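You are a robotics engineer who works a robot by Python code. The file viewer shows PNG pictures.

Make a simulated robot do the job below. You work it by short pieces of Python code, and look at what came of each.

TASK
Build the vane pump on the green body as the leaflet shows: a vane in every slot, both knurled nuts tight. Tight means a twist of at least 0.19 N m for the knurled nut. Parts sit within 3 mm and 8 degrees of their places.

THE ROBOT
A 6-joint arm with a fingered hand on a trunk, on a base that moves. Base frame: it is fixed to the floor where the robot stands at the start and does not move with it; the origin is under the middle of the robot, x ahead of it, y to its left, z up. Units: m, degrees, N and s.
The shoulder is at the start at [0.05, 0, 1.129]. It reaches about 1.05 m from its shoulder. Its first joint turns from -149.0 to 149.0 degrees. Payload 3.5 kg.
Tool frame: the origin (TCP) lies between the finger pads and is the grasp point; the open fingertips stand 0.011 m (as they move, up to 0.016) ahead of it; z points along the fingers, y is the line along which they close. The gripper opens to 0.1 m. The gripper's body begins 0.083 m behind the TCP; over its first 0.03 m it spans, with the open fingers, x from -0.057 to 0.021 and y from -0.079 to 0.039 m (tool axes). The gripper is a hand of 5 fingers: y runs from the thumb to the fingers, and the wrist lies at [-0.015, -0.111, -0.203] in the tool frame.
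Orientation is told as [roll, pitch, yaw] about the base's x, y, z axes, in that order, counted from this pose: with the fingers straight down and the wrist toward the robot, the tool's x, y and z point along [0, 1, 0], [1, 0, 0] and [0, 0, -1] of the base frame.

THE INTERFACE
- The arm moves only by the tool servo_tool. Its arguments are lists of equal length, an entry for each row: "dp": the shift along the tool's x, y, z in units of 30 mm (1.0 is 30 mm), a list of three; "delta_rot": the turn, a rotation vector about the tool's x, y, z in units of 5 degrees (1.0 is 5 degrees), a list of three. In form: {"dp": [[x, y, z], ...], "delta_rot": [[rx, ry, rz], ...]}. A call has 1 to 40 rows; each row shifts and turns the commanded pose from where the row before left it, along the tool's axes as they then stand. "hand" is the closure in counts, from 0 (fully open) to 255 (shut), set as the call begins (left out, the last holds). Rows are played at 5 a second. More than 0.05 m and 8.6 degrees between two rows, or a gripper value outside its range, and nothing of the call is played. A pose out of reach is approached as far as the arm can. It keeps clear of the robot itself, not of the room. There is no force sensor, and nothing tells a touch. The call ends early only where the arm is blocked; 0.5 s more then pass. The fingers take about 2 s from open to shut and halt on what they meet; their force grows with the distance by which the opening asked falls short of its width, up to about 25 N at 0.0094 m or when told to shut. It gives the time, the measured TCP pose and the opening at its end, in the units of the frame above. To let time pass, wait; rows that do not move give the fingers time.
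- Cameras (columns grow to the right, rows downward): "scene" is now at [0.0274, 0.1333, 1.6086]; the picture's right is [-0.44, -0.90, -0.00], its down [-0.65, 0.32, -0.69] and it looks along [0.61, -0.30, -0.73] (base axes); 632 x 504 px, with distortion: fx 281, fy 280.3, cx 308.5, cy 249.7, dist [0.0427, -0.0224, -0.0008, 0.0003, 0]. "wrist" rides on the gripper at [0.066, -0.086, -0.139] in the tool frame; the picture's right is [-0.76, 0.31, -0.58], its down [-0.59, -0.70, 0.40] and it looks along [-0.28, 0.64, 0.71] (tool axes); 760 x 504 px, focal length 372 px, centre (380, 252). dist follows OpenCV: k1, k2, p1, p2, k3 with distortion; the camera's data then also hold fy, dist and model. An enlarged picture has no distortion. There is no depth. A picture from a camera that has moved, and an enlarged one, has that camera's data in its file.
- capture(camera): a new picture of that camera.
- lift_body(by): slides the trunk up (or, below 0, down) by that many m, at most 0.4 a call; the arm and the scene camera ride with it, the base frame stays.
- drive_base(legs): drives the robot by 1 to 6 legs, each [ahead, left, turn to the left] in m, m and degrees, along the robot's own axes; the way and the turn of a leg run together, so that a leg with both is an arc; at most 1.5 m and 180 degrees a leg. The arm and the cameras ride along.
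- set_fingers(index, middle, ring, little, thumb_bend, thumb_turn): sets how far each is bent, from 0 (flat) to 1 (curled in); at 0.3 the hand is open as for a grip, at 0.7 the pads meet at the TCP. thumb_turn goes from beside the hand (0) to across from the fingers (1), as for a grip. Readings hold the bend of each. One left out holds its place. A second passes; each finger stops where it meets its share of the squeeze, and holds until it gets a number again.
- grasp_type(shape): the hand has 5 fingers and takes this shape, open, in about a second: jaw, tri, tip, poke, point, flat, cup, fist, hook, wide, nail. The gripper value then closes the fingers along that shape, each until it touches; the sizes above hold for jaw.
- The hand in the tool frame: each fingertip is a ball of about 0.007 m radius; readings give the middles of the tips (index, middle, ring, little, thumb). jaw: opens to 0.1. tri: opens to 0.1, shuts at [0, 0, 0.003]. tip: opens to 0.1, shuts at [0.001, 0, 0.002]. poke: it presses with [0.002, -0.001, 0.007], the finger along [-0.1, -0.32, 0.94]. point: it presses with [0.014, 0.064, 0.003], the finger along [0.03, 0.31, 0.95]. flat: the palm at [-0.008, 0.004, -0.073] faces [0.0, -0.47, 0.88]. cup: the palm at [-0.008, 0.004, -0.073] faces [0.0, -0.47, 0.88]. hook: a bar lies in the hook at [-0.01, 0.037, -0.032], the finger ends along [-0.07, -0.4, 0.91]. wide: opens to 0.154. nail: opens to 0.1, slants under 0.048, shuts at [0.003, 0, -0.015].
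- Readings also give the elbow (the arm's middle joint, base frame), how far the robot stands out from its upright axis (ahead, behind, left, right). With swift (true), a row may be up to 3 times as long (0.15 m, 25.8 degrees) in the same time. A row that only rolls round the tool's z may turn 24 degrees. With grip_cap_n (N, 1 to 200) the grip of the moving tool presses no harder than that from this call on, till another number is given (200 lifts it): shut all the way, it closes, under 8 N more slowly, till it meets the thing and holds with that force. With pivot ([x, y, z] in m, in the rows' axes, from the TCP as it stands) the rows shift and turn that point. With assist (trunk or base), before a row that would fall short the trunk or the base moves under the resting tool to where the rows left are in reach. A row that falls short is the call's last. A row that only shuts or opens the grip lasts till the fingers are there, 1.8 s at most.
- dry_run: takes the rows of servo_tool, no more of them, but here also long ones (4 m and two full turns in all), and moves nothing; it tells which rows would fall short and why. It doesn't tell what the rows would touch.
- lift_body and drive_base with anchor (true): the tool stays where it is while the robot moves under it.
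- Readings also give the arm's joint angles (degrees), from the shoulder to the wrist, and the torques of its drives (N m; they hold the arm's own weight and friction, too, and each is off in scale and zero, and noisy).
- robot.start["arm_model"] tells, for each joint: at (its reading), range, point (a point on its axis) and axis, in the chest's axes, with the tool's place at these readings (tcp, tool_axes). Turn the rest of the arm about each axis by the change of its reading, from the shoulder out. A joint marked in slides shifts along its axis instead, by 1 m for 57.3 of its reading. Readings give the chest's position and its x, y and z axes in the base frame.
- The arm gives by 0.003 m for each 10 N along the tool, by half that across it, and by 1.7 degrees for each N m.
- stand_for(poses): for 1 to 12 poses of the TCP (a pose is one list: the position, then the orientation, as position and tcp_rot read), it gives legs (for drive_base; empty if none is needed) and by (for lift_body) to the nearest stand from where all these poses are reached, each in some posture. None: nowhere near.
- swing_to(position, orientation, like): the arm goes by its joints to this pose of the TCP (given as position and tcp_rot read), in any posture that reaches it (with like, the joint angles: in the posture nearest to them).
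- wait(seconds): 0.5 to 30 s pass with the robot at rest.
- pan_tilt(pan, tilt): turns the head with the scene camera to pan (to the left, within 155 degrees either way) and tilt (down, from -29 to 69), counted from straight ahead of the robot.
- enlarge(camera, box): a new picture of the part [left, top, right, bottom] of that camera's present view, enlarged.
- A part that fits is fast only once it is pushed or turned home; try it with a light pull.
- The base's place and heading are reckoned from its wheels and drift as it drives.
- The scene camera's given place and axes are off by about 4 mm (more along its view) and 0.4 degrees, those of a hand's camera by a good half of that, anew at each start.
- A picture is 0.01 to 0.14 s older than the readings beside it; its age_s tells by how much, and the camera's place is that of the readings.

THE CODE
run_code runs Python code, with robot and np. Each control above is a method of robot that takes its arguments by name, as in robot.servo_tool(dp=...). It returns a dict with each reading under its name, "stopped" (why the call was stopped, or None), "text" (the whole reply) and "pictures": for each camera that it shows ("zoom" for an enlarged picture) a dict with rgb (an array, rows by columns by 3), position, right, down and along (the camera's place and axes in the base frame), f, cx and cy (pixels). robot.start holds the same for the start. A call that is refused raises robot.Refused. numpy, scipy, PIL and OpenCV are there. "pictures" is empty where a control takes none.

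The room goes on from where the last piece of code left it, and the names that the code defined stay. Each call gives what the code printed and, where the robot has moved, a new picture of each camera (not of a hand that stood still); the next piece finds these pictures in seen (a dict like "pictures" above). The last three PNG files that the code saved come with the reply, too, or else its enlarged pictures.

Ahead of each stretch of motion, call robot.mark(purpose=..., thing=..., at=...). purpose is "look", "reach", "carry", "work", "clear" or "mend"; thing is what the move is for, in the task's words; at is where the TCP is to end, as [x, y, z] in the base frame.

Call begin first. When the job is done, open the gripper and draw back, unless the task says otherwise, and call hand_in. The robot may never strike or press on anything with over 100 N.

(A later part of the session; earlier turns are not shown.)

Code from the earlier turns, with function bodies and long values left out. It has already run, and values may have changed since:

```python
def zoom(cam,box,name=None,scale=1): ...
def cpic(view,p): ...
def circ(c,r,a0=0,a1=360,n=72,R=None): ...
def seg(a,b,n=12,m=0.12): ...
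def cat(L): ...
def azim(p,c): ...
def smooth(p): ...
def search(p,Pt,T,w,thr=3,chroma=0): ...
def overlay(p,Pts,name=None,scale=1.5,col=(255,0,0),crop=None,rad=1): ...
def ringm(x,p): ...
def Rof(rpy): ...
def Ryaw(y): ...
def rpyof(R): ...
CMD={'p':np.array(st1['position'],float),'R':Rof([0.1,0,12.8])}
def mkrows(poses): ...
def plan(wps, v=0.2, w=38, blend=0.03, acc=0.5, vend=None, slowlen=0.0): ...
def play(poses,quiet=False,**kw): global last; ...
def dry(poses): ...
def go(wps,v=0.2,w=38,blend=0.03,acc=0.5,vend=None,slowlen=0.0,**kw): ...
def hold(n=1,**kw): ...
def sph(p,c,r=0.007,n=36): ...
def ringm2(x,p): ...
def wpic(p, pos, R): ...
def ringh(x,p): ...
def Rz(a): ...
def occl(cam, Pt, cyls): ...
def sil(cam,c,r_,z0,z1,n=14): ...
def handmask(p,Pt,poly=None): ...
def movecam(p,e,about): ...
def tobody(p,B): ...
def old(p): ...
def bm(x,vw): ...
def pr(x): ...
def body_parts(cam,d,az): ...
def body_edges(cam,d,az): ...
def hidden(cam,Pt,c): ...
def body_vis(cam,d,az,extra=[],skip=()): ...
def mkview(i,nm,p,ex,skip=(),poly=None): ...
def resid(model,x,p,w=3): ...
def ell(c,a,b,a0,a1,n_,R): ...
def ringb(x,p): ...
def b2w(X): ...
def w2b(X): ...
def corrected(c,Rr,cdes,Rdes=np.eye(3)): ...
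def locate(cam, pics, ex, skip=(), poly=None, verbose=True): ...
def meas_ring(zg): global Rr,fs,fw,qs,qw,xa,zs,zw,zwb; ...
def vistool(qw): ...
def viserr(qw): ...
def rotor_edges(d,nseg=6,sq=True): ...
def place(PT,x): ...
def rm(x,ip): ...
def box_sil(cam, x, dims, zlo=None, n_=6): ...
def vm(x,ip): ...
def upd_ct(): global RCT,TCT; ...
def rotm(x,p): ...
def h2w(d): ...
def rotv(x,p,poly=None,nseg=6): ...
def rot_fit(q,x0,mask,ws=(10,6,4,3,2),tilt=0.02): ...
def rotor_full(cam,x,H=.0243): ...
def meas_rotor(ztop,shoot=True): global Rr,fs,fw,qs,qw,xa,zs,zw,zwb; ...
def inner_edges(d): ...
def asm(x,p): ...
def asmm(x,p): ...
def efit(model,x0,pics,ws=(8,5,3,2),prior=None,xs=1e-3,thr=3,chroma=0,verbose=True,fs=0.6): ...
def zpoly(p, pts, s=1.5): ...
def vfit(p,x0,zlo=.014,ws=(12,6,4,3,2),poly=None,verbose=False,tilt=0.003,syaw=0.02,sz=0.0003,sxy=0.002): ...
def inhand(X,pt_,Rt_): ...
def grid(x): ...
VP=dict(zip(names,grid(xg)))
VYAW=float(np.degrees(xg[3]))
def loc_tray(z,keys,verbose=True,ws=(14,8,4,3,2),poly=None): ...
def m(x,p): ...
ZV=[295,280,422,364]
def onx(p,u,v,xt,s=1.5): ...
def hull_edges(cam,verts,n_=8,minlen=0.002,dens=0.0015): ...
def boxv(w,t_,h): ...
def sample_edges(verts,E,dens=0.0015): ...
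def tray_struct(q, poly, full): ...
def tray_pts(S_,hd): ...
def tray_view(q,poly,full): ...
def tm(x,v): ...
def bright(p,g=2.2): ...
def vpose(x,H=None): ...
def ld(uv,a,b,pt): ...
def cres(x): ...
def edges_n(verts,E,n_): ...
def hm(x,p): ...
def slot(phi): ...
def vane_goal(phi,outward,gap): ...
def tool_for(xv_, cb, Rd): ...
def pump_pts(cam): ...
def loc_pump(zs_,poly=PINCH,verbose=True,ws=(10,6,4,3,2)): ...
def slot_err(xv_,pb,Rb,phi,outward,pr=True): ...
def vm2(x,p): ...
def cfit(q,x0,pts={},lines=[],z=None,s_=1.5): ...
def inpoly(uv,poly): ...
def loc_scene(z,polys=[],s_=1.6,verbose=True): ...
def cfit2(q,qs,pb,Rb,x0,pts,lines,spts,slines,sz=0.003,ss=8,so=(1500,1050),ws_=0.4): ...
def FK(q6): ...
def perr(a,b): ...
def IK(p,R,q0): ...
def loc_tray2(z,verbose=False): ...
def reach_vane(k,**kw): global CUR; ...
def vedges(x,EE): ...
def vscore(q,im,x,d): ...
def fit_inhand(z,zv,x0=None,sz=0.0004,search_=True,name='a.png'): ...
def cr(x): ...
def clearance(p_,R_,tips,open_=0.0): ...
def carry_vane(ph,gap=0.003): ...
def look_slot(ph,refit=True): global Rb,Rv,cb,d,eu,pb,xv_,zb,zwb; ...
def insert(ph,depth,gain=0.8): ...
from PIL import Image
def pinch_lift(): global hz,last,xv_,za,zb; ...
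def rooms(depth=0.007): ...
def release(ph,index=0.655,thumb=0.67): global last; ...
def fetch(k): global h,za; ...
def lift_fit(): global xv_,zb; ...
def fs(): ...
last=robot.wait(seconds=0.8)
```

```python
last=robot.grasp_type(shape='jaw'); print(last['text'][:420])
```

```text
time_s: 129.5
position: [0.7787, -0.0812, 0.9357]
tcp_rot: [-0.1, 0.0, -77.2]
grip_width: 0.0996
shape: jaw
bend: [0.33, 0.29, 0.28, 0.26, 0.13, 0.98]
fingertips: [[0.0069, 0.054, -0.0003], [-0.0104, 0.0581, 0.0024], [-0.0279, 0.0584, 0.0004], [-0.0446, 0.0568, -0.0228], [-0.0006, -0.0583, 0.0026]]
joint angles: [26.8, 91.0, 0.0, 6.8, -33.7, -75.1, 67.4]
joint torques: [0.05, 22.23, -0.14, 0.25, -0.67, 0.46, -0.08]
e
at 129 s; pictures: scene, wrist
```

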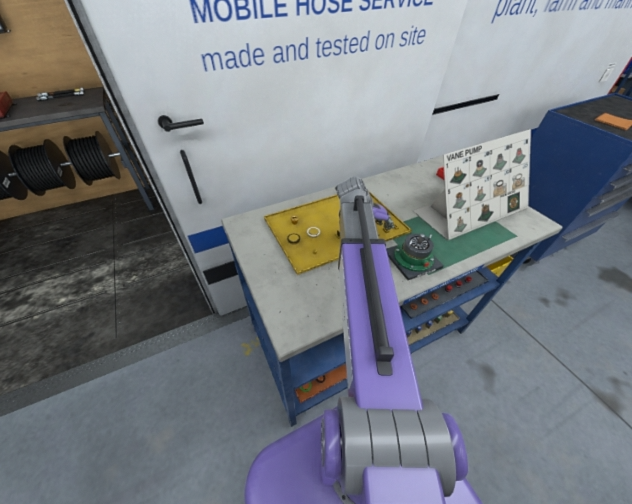

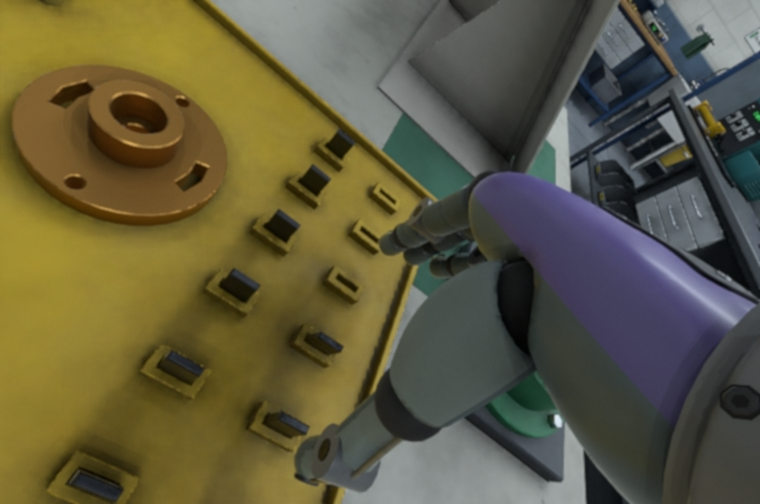

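```python
print(robot.start.get('bend'),robot.start.get('fingertips'),robot.start.get('shape'))
a=robot.start['pictures']['wrist']['rgb']; b=seen['wrist']['rgb']
Image.fromarray(np.hstack([a[150:504,250:620],b[150:504,250:620]])).resize((1480,708)).save('a.png')
```

```text
[0.3, 0.3, 0.3, 0.3, 0.3, 0.98] [[0.0056, 0.0551, 0.0001], [-0.011, 0.0576, 0.0038], [-0.0284, 0.0572, -0.0001], [-0.0437, 0.053, -0.0215], [0.0001, -0.0579, 0.0032]] jaw
at 129 s; pictures: a.png
```

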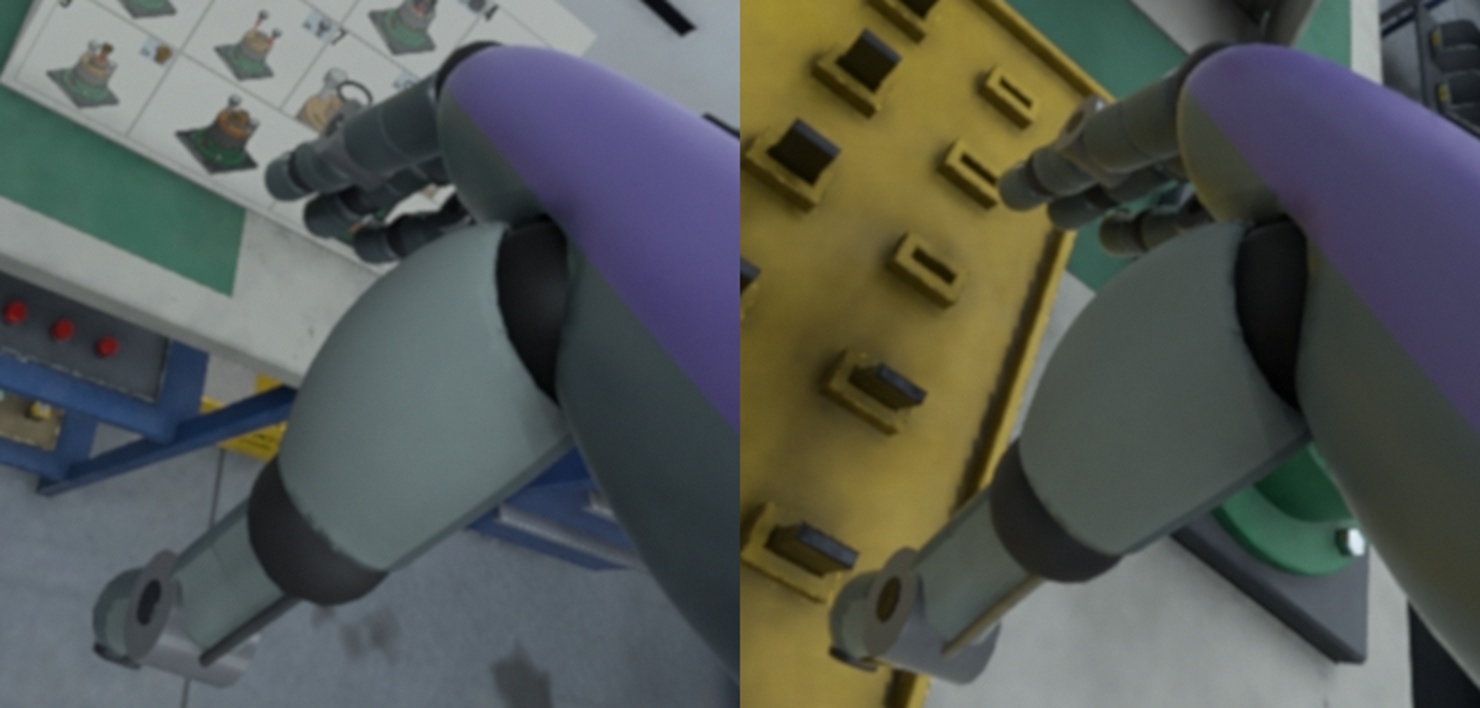

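```python
last=robot.set_fingers(index=0.655,middle=0.15,ring=0.15,little=0.15,thumb_bend=0.67,thumb_turn=0.955); fs()
last=robot.wait(seconds=1.0); fs(); print(last['fingertips'])
```

```text
130.8 w 0.0662 [0.4, 0.18, 0.19, 0.15, 0.22, 0.98] [0.008, 0.043, 0.0026] [0.0019, -0.0369, 0.0079]
131.8 w 0.0588 [0.48, 0.15, 0.16, 0.14, 0.2, 0.98] [0.0074, 0.0359, 0.0041] [0.0021, -0.0391, 0.0086]
[[0.0074, 0.0359, 0.0041], [-0.0109, 0.081, -0.0055], [-0.029, 0.0746, -0.0092], [-0.0482, 0.0651, -0.0295], [0.0021, -0.0391, 0.0086]]
at 132 s; pictures: scene, wrist
```

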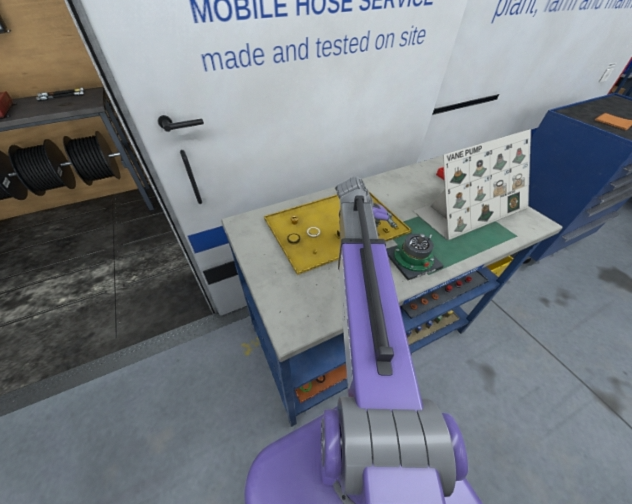

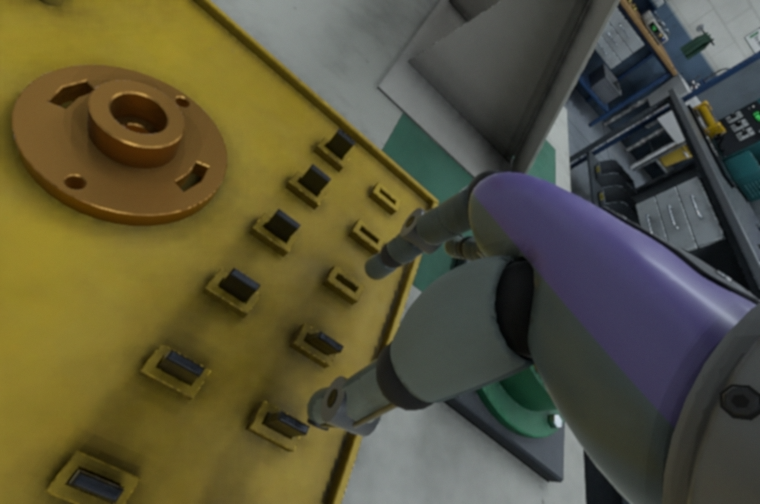

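```python
hold(1,grip_cap_n=14,quiet=True); fs()
last=robot.set_fingers(index=0.655,thumb_bend=0.67,thumb_turn=0.955); fs()
```

```text
132.6 w 0.0493 [0.54, 0.15, 0.12, 0.14, 0.19, 0.98] [0.0066, 0.0267, 0.0046] [0.0024, -0.037, 0.008]
133.9 w 0.0267 [0.69, 0.15, 0.12, 0.14, 0.3, 0.98] [0.0061, 0.0113, 0.0034] [0.0028, -0.0312, 0.0081]
at 134 s; pictures: scene, wrist
```

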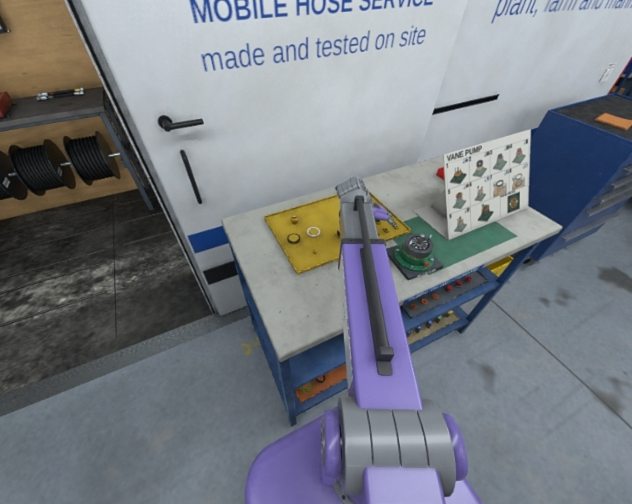

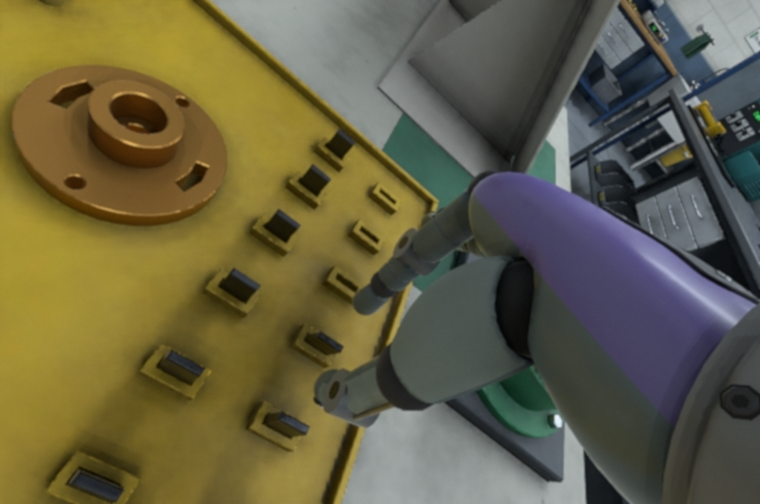

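```python
last=robot.wait(seconds=1.0); fs()
z=zoom('wrist',[300,160,620,440]); Image.fromarray(bright(z)['rgb']).save('a.png')
```

```text
134.9 w 0.0263 [0.66, 0.15, 0.12, 0.14, 0.3, 0.98] [0.0058, 0.012, 0.0035] [0.0032, -0.0291, 0.0082]
at 135 s; pictures: scene, wrist, a.png
```

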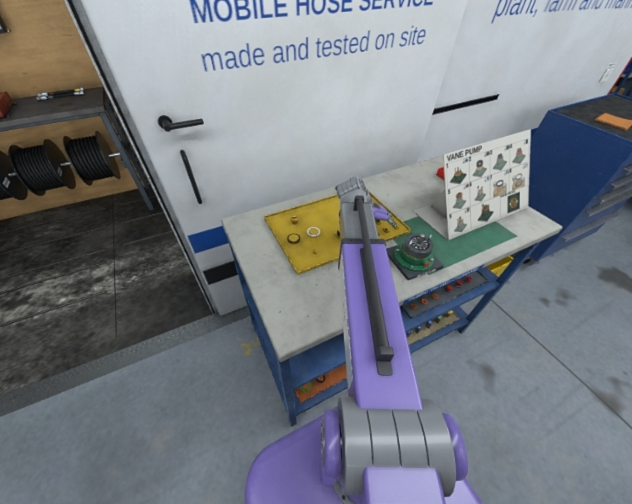

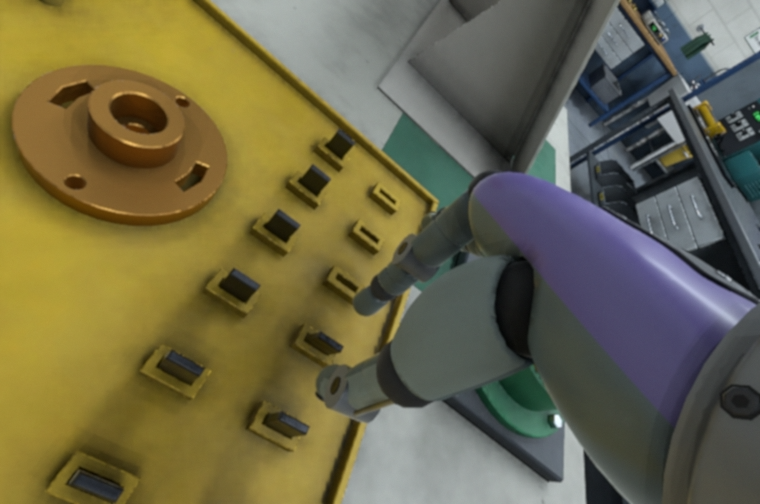

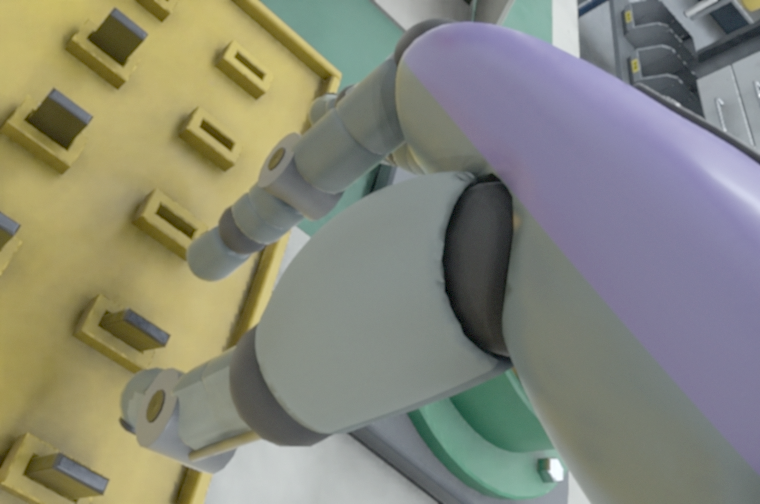

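```python
hold(1,grip_cap_n=200,quiet=True); fs()
last=robot.set_fingers(thumb_bend=0.67,thumb_turn=0.955); fs()
```

```text
135.3 w 0.0245 [0.65, 0.15, 0.13, 0.14, 0.3, 0.98] [0.0058, 0.0131, 0.0031] [0.0031, -0.0261, 0.008]
136.6 w 0.0159 [0.65, 0.15, 0.13, 0.14, 0.39, 0.98] [0.0058, 0.0131, 0.0031] [0.0053, -0.0177, 0.005]
at 137 s; pictures: scene, wrist
```

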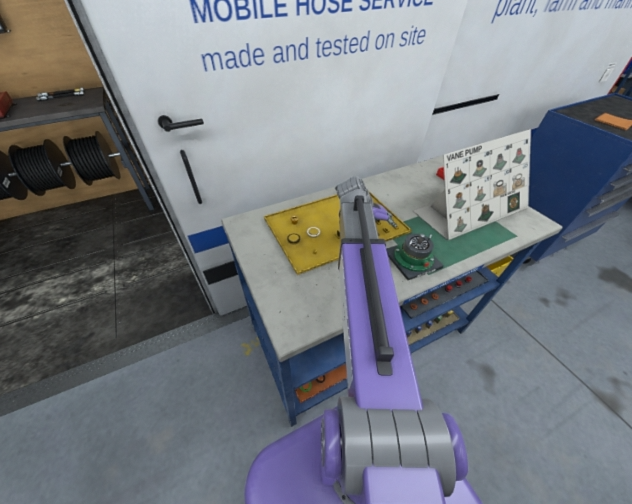

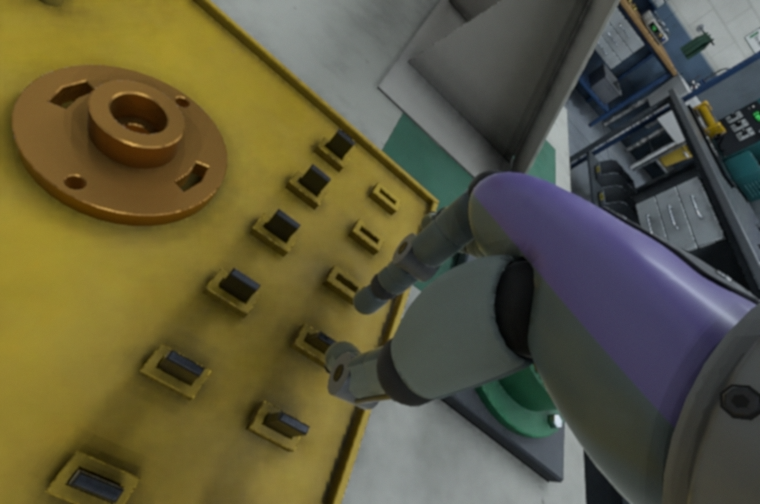

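```python
GH=np.array([-0.002,0.0063,0.0012])
tgt=VP['F3']-Rz(np.radians(VYAW-90))@GH-np.array([-0.0012,-0.0003,-0.0005])
robot.mark(purpose='mend',thing='vane',at=list(tgt))
go([(tgt,VYAW-90)],v=0.05,acc=0.12); fs()
za=zoom('wrist',[30,230,430,504]); h=loc_tray2(za)
z=zoom('wrist',ZV); Image.fromarray(bright(z)['rgb']).save('a.png')
```

```text
t=138.2 rows=5 pos=[0.7781, -0.0809, 0.9057] rot=[-0.1, 0.0, -77.2] err_mm=[-0.9 -0.6 -1.7] err_deg=[-0.02  0.1  -0.06] w=0.0079 stop=None
   q=[26.7, 88.2, 0.0, 6.8, -34.2, -72.8, 69.1] tq=[0.36, 22.8, 0.54, -1.28, -0.73, 0.43, -0.06] chestz=1.1292
138.2 w 0.0079 [0.65, 0.15, 0.13, 0.14, 0.43, 0.98] [0.0058, 0.0131, 0.0031] [0.0059, -0.0101, 0.0013]
tray fit n [175] med 0.33 sdz 0.12 off [-0.36 -0.53 -1.11] F3 in hand [-2.4   5.53  1.82]
at 138 s; pictures: scene, wrist, a.png
```

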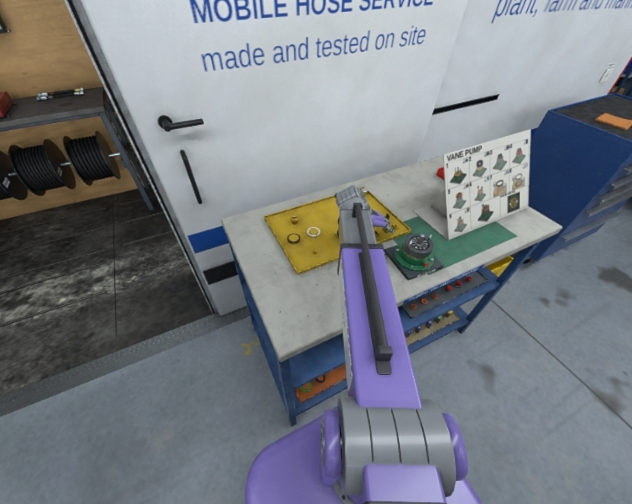

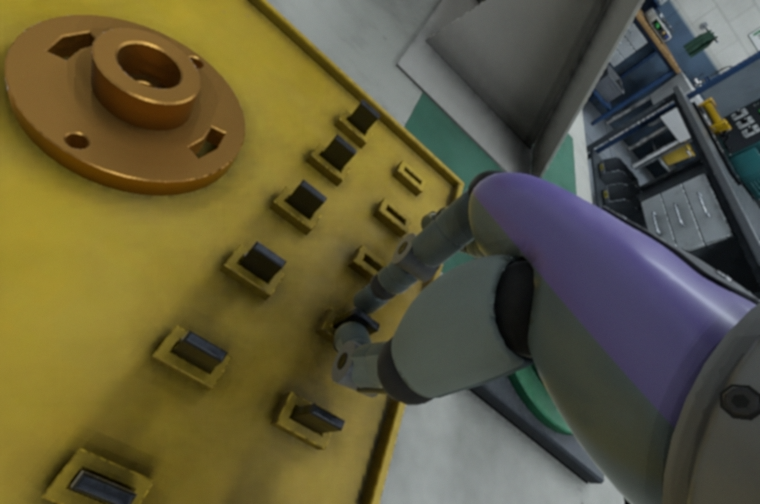

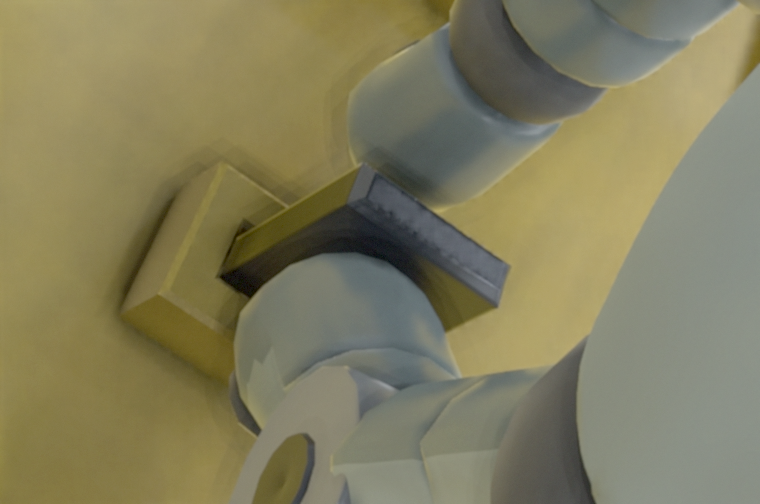

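```python
robot.mark(purpose='reach',thing='vane',at=list(CMD['p']))
last=robot.set_fingers(index=0.72); fs()
z=zoom('wrist',ZV); Image.fromarray(bright(z)['rgb']).save('a.png')
```

```text
139.4 w 0.0089 [0.73, 0.15, 0.13, 0.14, 0.46, 0.99] [0.006, 0.0024, -0.0006] [0.003, -0.0222, 0.0005]
at 139 s; pictures: scene, wrist, a.png
```

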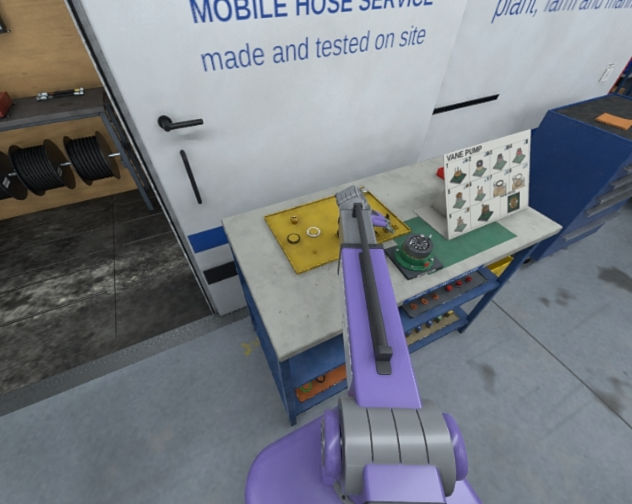

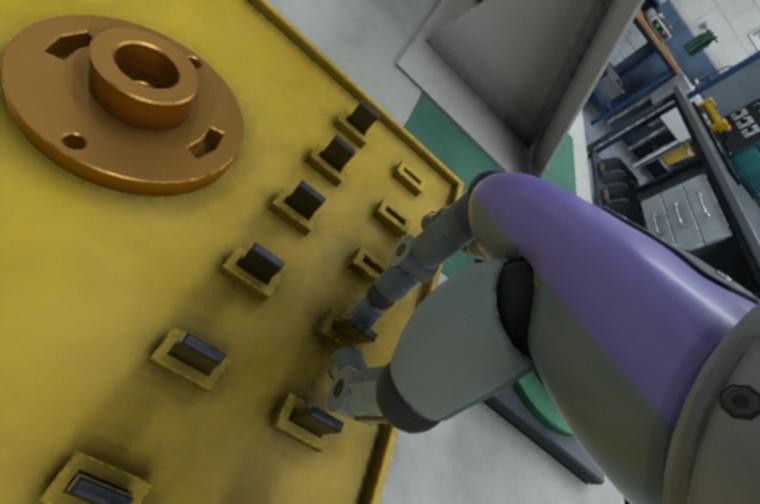

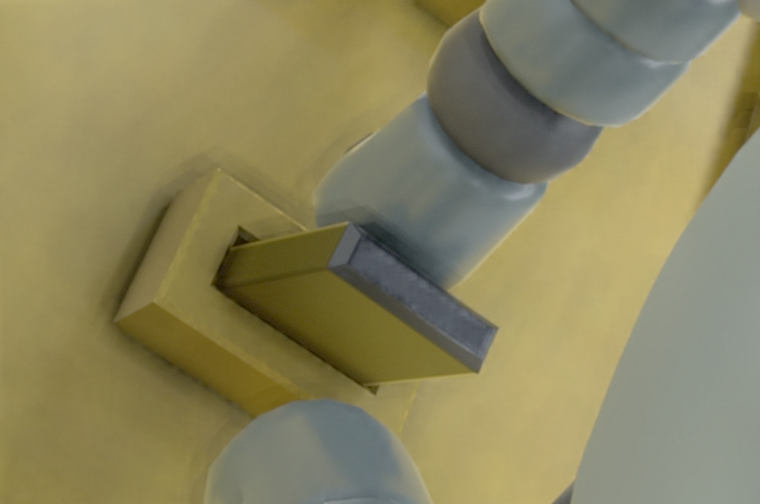

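```python
robot.mark(purpose='mend',thing='vane',at=list(CMD['p']))
last=robot.set_fingers(index=0.655); fs()
z=zoom('wrist',ZV); Image.fromarray(bright(z)['rgb']).save('a.png')
```

```text
140.5 w 0.0204 [0.65, 0.15, 0.13, 0.14, 0.47, 0.99] [0.0065, 0.0145, 0.0037] [0.003, -0.0222, 0.0005]
at 140 s; pictures: scene, wrist, a.png
```

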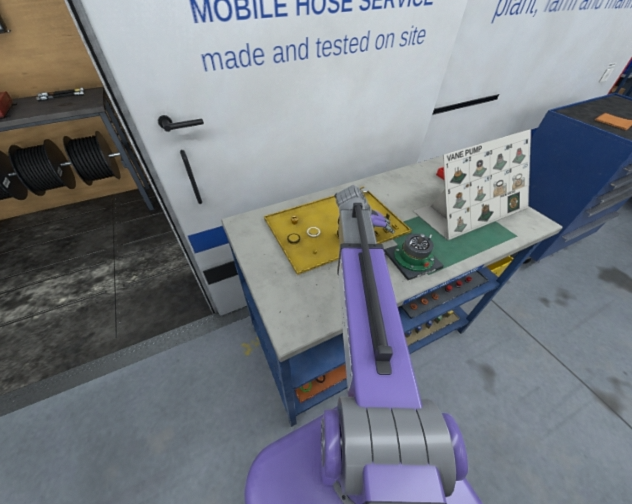

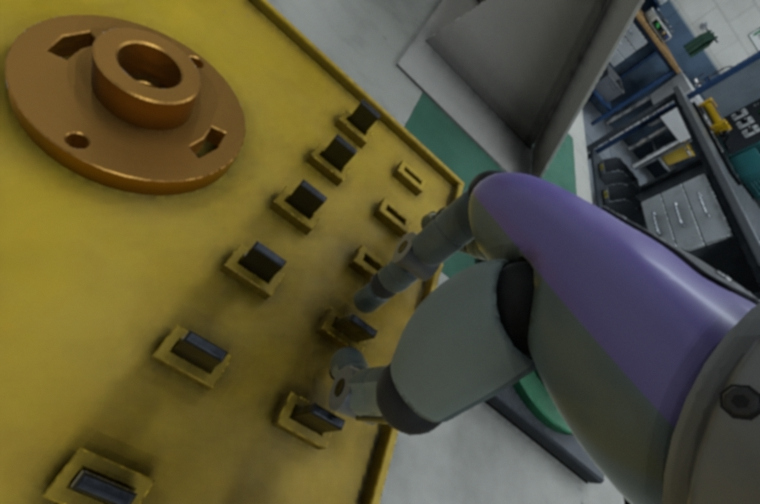

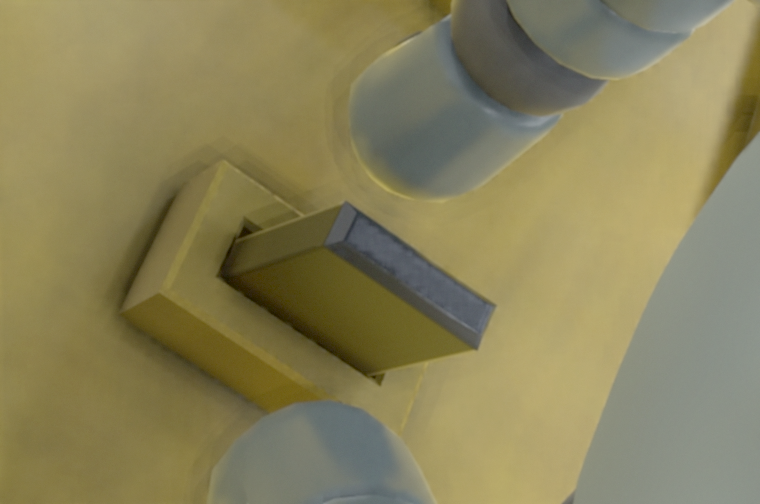

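```python
import os,glob
print(os.getcwd()); fl=sorted(glob.glob('*')); print(len(fl)); print(fl[-150:])
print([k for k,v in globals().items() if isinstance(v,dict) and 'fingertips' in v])
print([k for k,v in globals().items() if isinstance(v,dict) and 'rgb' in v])
```

```text
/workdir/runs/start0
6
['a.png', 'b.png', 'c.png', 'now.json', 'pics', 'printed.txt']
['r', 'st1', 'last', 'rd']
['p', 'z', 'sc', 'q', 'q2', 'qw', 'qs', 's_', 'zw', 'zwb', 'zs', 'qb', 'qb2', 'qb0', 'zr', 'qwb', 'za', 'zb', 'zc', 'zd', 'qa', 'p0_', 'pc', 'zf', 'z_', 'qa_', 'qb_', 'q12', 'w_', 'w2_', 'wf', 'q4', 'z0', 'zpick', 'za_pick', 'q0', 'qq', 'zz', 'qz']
at 140 s; pictures: none, as the robot has not moved
```

```python
fl=sorted(os.listdir('pics')); print(len(fl)); print([f for f in fl if 'wrist' in f])
for k in ['r','st1','rd']: v=globals()[k]; print(k,v['time_s'],v['shape'],v['bend'],v['fingertips'])
```

```text
572
['000_wrist.json', '000_wrist.png', '001_wrist.json', '001_wrist.png', '022_wrist.json', '022_wrist.png', '024_wrist.json', '024_wrist.png', '037_wrist.json', '037_wrist.png', '048_wrist.json', '048_wrist.png', '054_wrist.json', '054_wrist.png', '060_wrist.json', '060_wrist.png', '068_wrist.json', '068_wrist.png', '073_wrist.json', '073_wrist.png', '078_wrist.json', '078_wrist.png', '082_wrist.json', '082_wrist.png', '089_wrist.json', '089_wrist.png', '094_wrist.json', '094_wrist.png', '099_wrist.json', '099_wrist.png', '104_wrist.json', '104_wrist.png', '109_wrist.json', '109_wrist.png', '114_wrist.json', '114_wrist.png', '118_wrist.json', '118_wrist.png', '127_wrist.json', '127_wrist.png', '128_wrist.json', '128_wrist.png', '132_wrist.json', '132_wrist.png', '136_wrist.json', '136_wrist.png', '139_wrist.json', '139_wrist.png', '142_wrist.json', '142_wrist.png', '157_wrist.json',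 '157_wrist.png', '160_wrist.json', '160_wrist.png', '163_wrist.json', '163_wrist.png', '170_wrist.json', '170_wrist.png', '173_wrist.json', '173_wrist.png', '179_wrist.json', '179_wrist.png', '183_wrist.json', '183_wrist.png', '190_wrist.json', '190_wrist.png', '195_wrist.json', '195_wrist.png', '200_wrist.json', '200_wrist.png', '205_wrist.json', '205_wrist.png', '210_wrist.json', '210_wrist.png', '214_wrist.json', '214_wrist.png', '217_wrist.json', '217_wrist.png', '223_wrist.json', '223_wrist.png', '226_wrist.json', '226_wrist.png', '232_wrist.json', '232_wrist.png', '236_wrist.json', '236_wrist.png', '239_wrist.json', '239_wrist.png', '244_wrist.json', '244_wrist.png', '249_wrist.json', '249_wrist.png', '254_wrist.json', '254_wrist.png', '258_wrist.json', '258_wrist.png', '261_wrist.json', '261_wrist.png', '265_wrist.json', '265_wrist.png', '268_wrist.json', '268_wrist.png', '272_wrist.json', '272_wrist.png', '275_wrist.json', '275_wrist.png', '279_wrist.json', '279_wrist.png', '281_wrist.json', '281_wrist.png', '284_wrist.json', '284_wrist.png', '286_wrist.json', '286_wrist.png', '289_wrist.json', '289_wrist.png', '292_wrist.json', '292_wrist.png', '295_wrist.json', '295_wrist.png', '298_wrist.json', '298_wrist.png', '302_wrist.json', '302_wrist.png', '305_wrist.json', '305_wrist.png', '308_wrist.json', '308_wrist.png']
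r 105.7 fingers [0.69, 0.15, 0.15, 0.14, 0.42, 0.98] [[0.0061, 0.0085, 0.0019], [-0.0111, 0.0815, -0.0051], [-0.0297, 0.0761, -0.011], [-0.0474, 0.0637, -0.0292], [0.0083, -0.0068, 0.001]]
st1 1.8 jaw [0.3, 0.3, 0.3, 0.3, 0.3, 0.98] [[0.0056, 0.0551, 0.0001], [-0.011, 0.0576, 0.0038], [-0.0284, 0.0572, -0.0001], [-0.0437, 0.053, -0.0215], [0.0001, -0.0579, 0.0032]]
rd 9.7 tri [0.38, 0.39, 0.94, 0.96, 0.35, 0.98] [[0.0094, 0.0468, 0.0019], [-0.009, 0.0456, 0.004], [-0.0239, -0.017, -0.0416], [-0.0333, -0.0166, -0.0496], [-0.0006, -0.0512, 0.0028]]
at 140 s; pictures: none, as the robot has not moved
```

```python
from PIL import ImageDraw
ids=['118','127','128','132','136','139','142','157','160','163','170','173','179','183','190','195','200','205','210','214','217','223','226','232']
W_,H_=250,260
im=Image.new('RGB',(6*W_,4*H_))
for i,k in enumerate(ids):
    a=Image.open(f'pics/{k}_wrist.png').convert('RGB').crop((280,220,280+W_,220+H_)); a=Image.fromarray((255*(np.asarray(a)/255.)**0.7).astype('uint8'))
    d=ImageDraw.Draw(a); d.text((3,3),k,fill=(255,0,0)); d.line([(120,153),(120,163)],fill=(255,0,0)); d.line([(115,158),(125,158)],fill=(255,0,0)); im.paste(a,((i%6)*W_,(i//6)*H_))
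im.save('a.png')
```

```text
at 140 s; pictures: a.png
```

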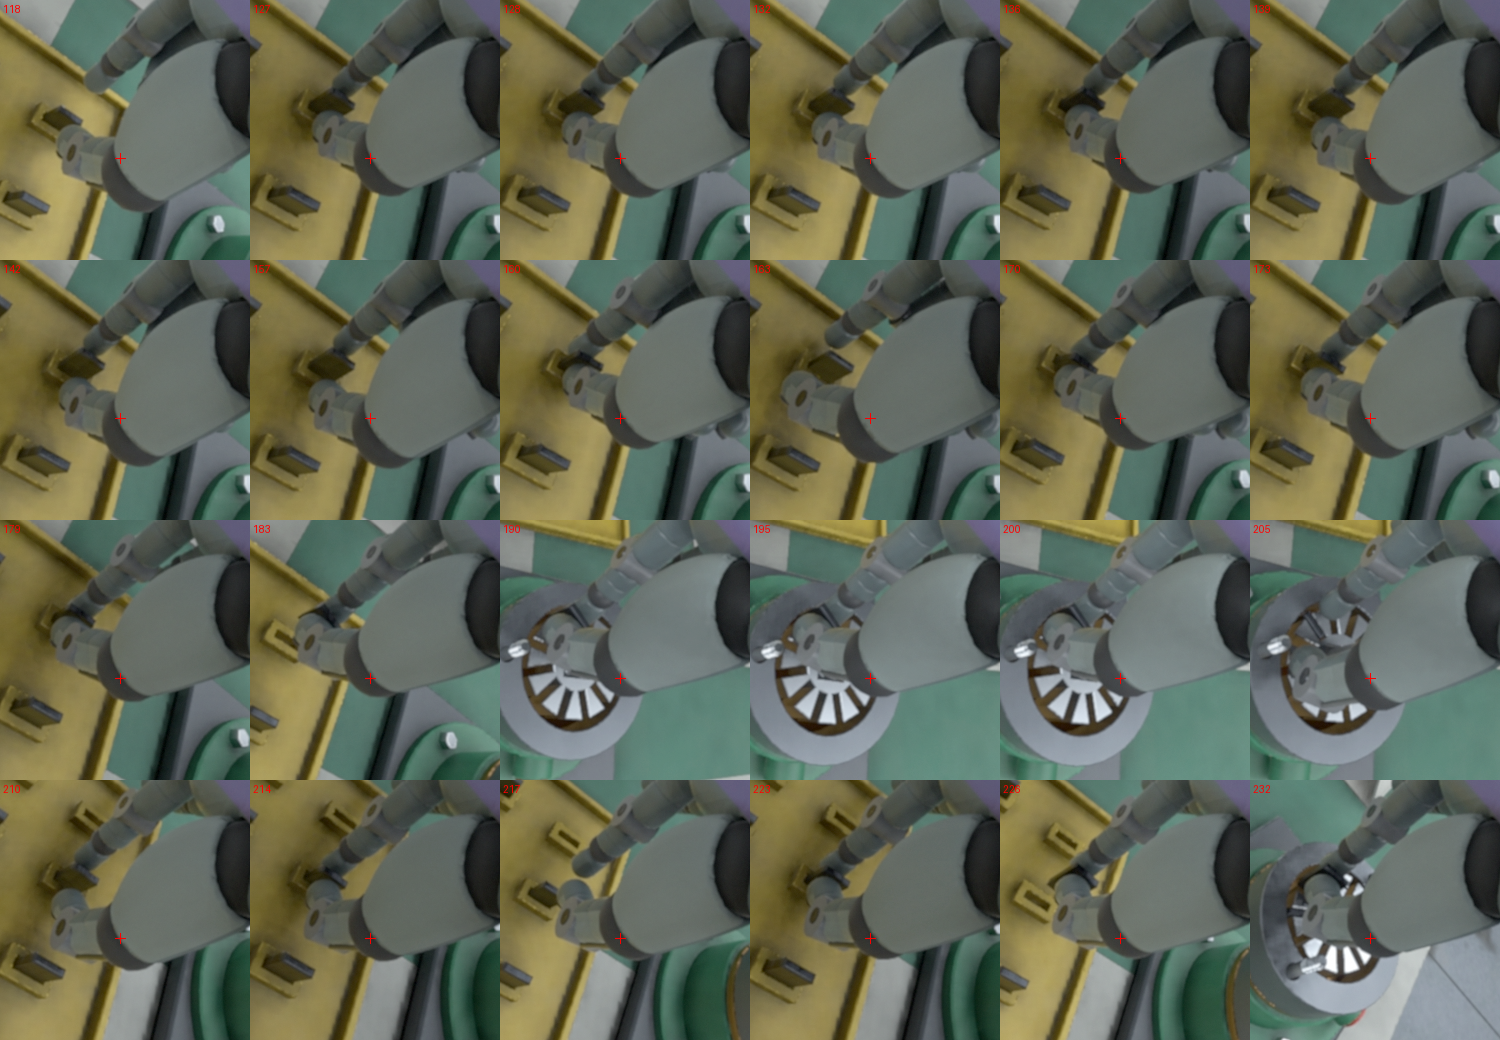

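```python
robot.mark(purpose='mend',thing='vane',at=list(CMD['p']+[0,0,0.03]))
go([(CMD['p']+[0,0,0.03],VYAW-90)],v=0.08,acc=0.2,quiet=True); fs()
last=robot.grasp_type(shape='jaw'); fs()
```

```text
141.9 w 0.0201 [0.65, 0.15, 0.13, 0.14, 0.47, 0.99] [0.0062, 0.0134, 0.0029] [0.003, -0.0222, 0.0005]
142.8 w 0.099 [0.32, 0.31, 0.31, 0.32, 0.3, 0.98] [0.0057, 0.054, -0.0002] [-0.0006, -0.057, 0.0027]
at 143 s; pictures: scene, wrist
```

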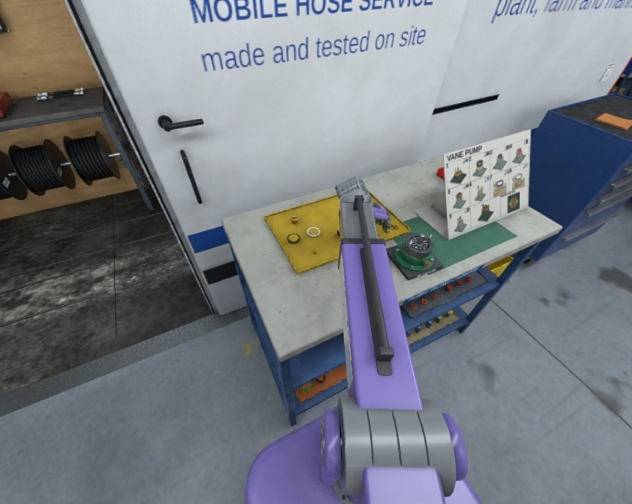

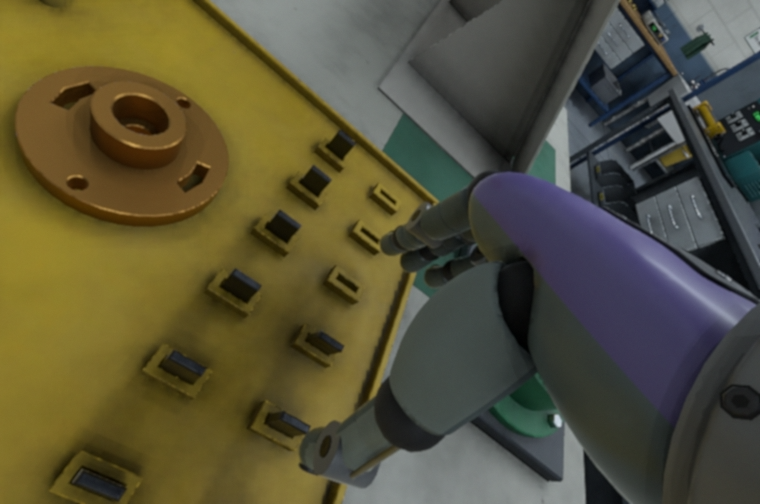

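```python
last=robot.set_fingers(index=0.655,middle=0.15,ring=0.15,little=0.15,thumb_bend=0.66,thumb_turn=0.955); fs()
if last['fingertips'][4][1]<-0.016 or last['fingertips'][0][1]>0.016:
    last=robot.wait(seconds=0.6); fs()
```

```text
144.1 w 0.0281 [0.56, 0.15, 0.16, 0.15, 0.4, 0.98] [0.0058, 0.0239, 0.0035] [0.0048, -0.0194, 0.0041]
144.7 w 0.0135 [0.66, 0.15, 0.16, 0.15, 0.41, 0.98] [0.0065, 0.0129, 0.0031] [0.0055, -0.015, 0.0039]
at 145 s; pictures: scene, wrist
```

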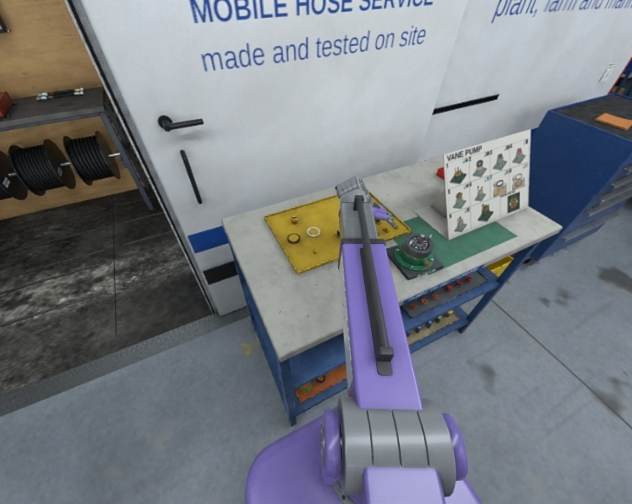

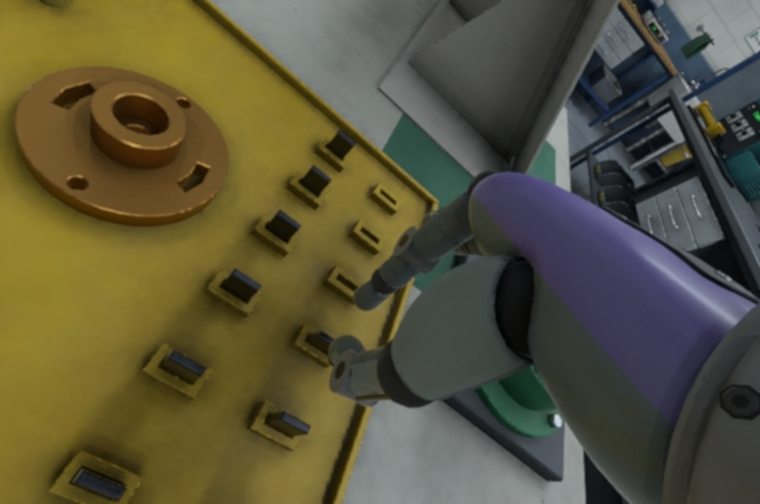

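```python
last=robot.set_fingers(index=0.655,thumb_bend=0.63); fs()
z=zoom('wrist',ZV); Image.fromarray(bright(z)['rgb']).save('a.png')
```

```text
145.7 w 0.0133 [0.65, 0.15, 0.16, 0.15, 0.46, 0.98] [0.0065, 0.0129, 0.0031] [0.0068, -0.015, 0.0017]
at 146 s; pictures: scene, wrist, a.png
```

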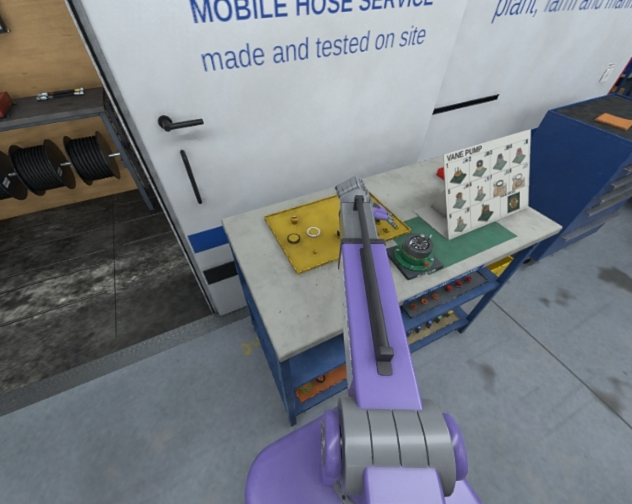

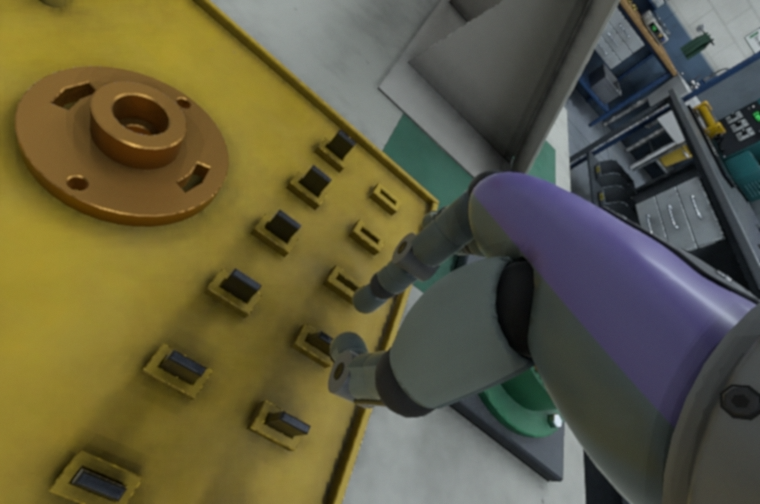

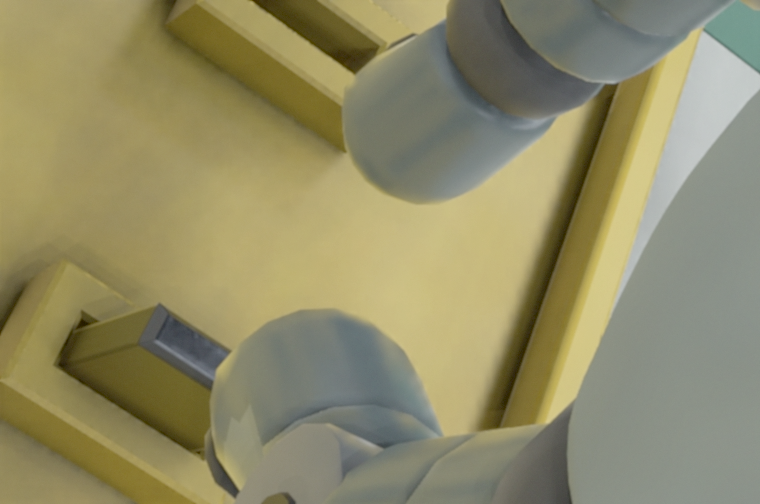

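```python
GH=np.array([-0.0008,0.0063,0.0012])
tgt=VP['F3']-Rz(np.radians(VYAW-90))@GH-np.array([-0.0008,-0.0005,-0.001])
robot.mark(purpose='reach',thing='vane',at=list(tgt))
go([(tgt,VYAW-90)],v=0.05,acc=0.12); fs()
za=zoom('wrist',[30,230,430,504]); h=loc_tray2(za)
z=zoom('wrist',ZV); Image.fromarray(bright(z)['rgb']).save('a.png')
```

```text
t=147.0 rows=5 pos=[0.7791, -0.0795, 0.9082] rot=[-0.1, 0.0, -77.2] err_mm=[ 0.8 -0.5  0.3] err_deg=[-0.02  0.1  -0.06] w=0.0126 stop=None
   q=[26.6, 88.2, 0.0, 6.7, -34.2, -72.9, 69.1] tq=[0.19, 21.9, 0.35, -1.56, -0.76, 0.59, 0.1] chestz=1.1292
147.0 w 0.0126 [0.65, 0.15, 0.16, 0.15, 0.46, 0.98] [0.0065, 0.0129, 0.0031] [0.0058, -0.0144, 0.0011]
tray fit n [191] med 0.32 sdz 0.12 off [-0.8  -0.48 -0.27] F3 in hand [-0.77  6.29  0.48]
at 147 s; pictures: scene, wrist, a.png
```

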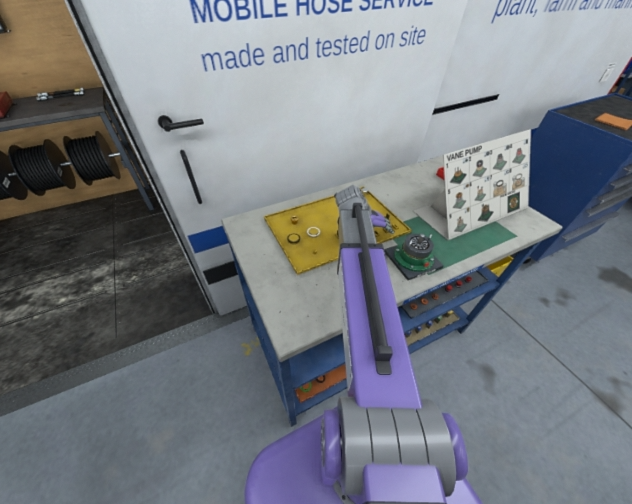

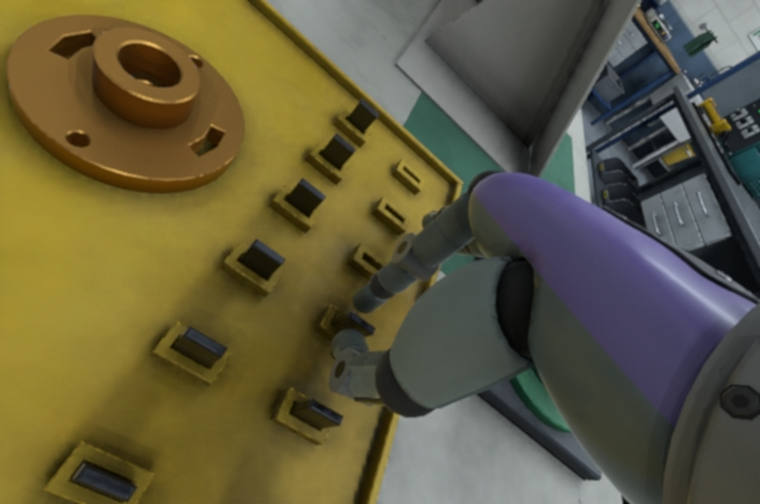

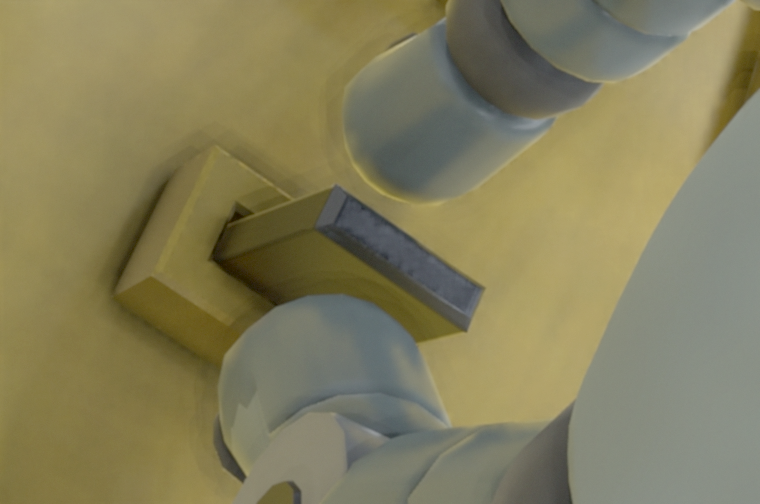

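```python
go([(CMD['p']-[0,0,0.002],VYAW-90)],v=0.02,acc=0.1,quiet=True)
last=robot.set_fingers(index=0.712,thumb_bend=0.69); fs()
za=zoom('wrist',[30,230,430,504]); h=loc_tray2(za); hz=h[2]
z=zoom('wrist',ZV); Image.fromarray(bright(z)['rgb']).save('a.png')
```

```text
149.2 w 0.0 [0.7, 0.15, 0.16, 0.15, 0.46, 0.98] [0.0051, 0.0071, 0.0014] [0.006, -0.0069, -0.0009]
tray fit n [182] med 0.36 sdz 0.12 off [-0.85 -0.84 -2.25] F3 in hand [-1.11  6.42  4.46]
at 149 s; pictures: scene, wrist, a.png
```

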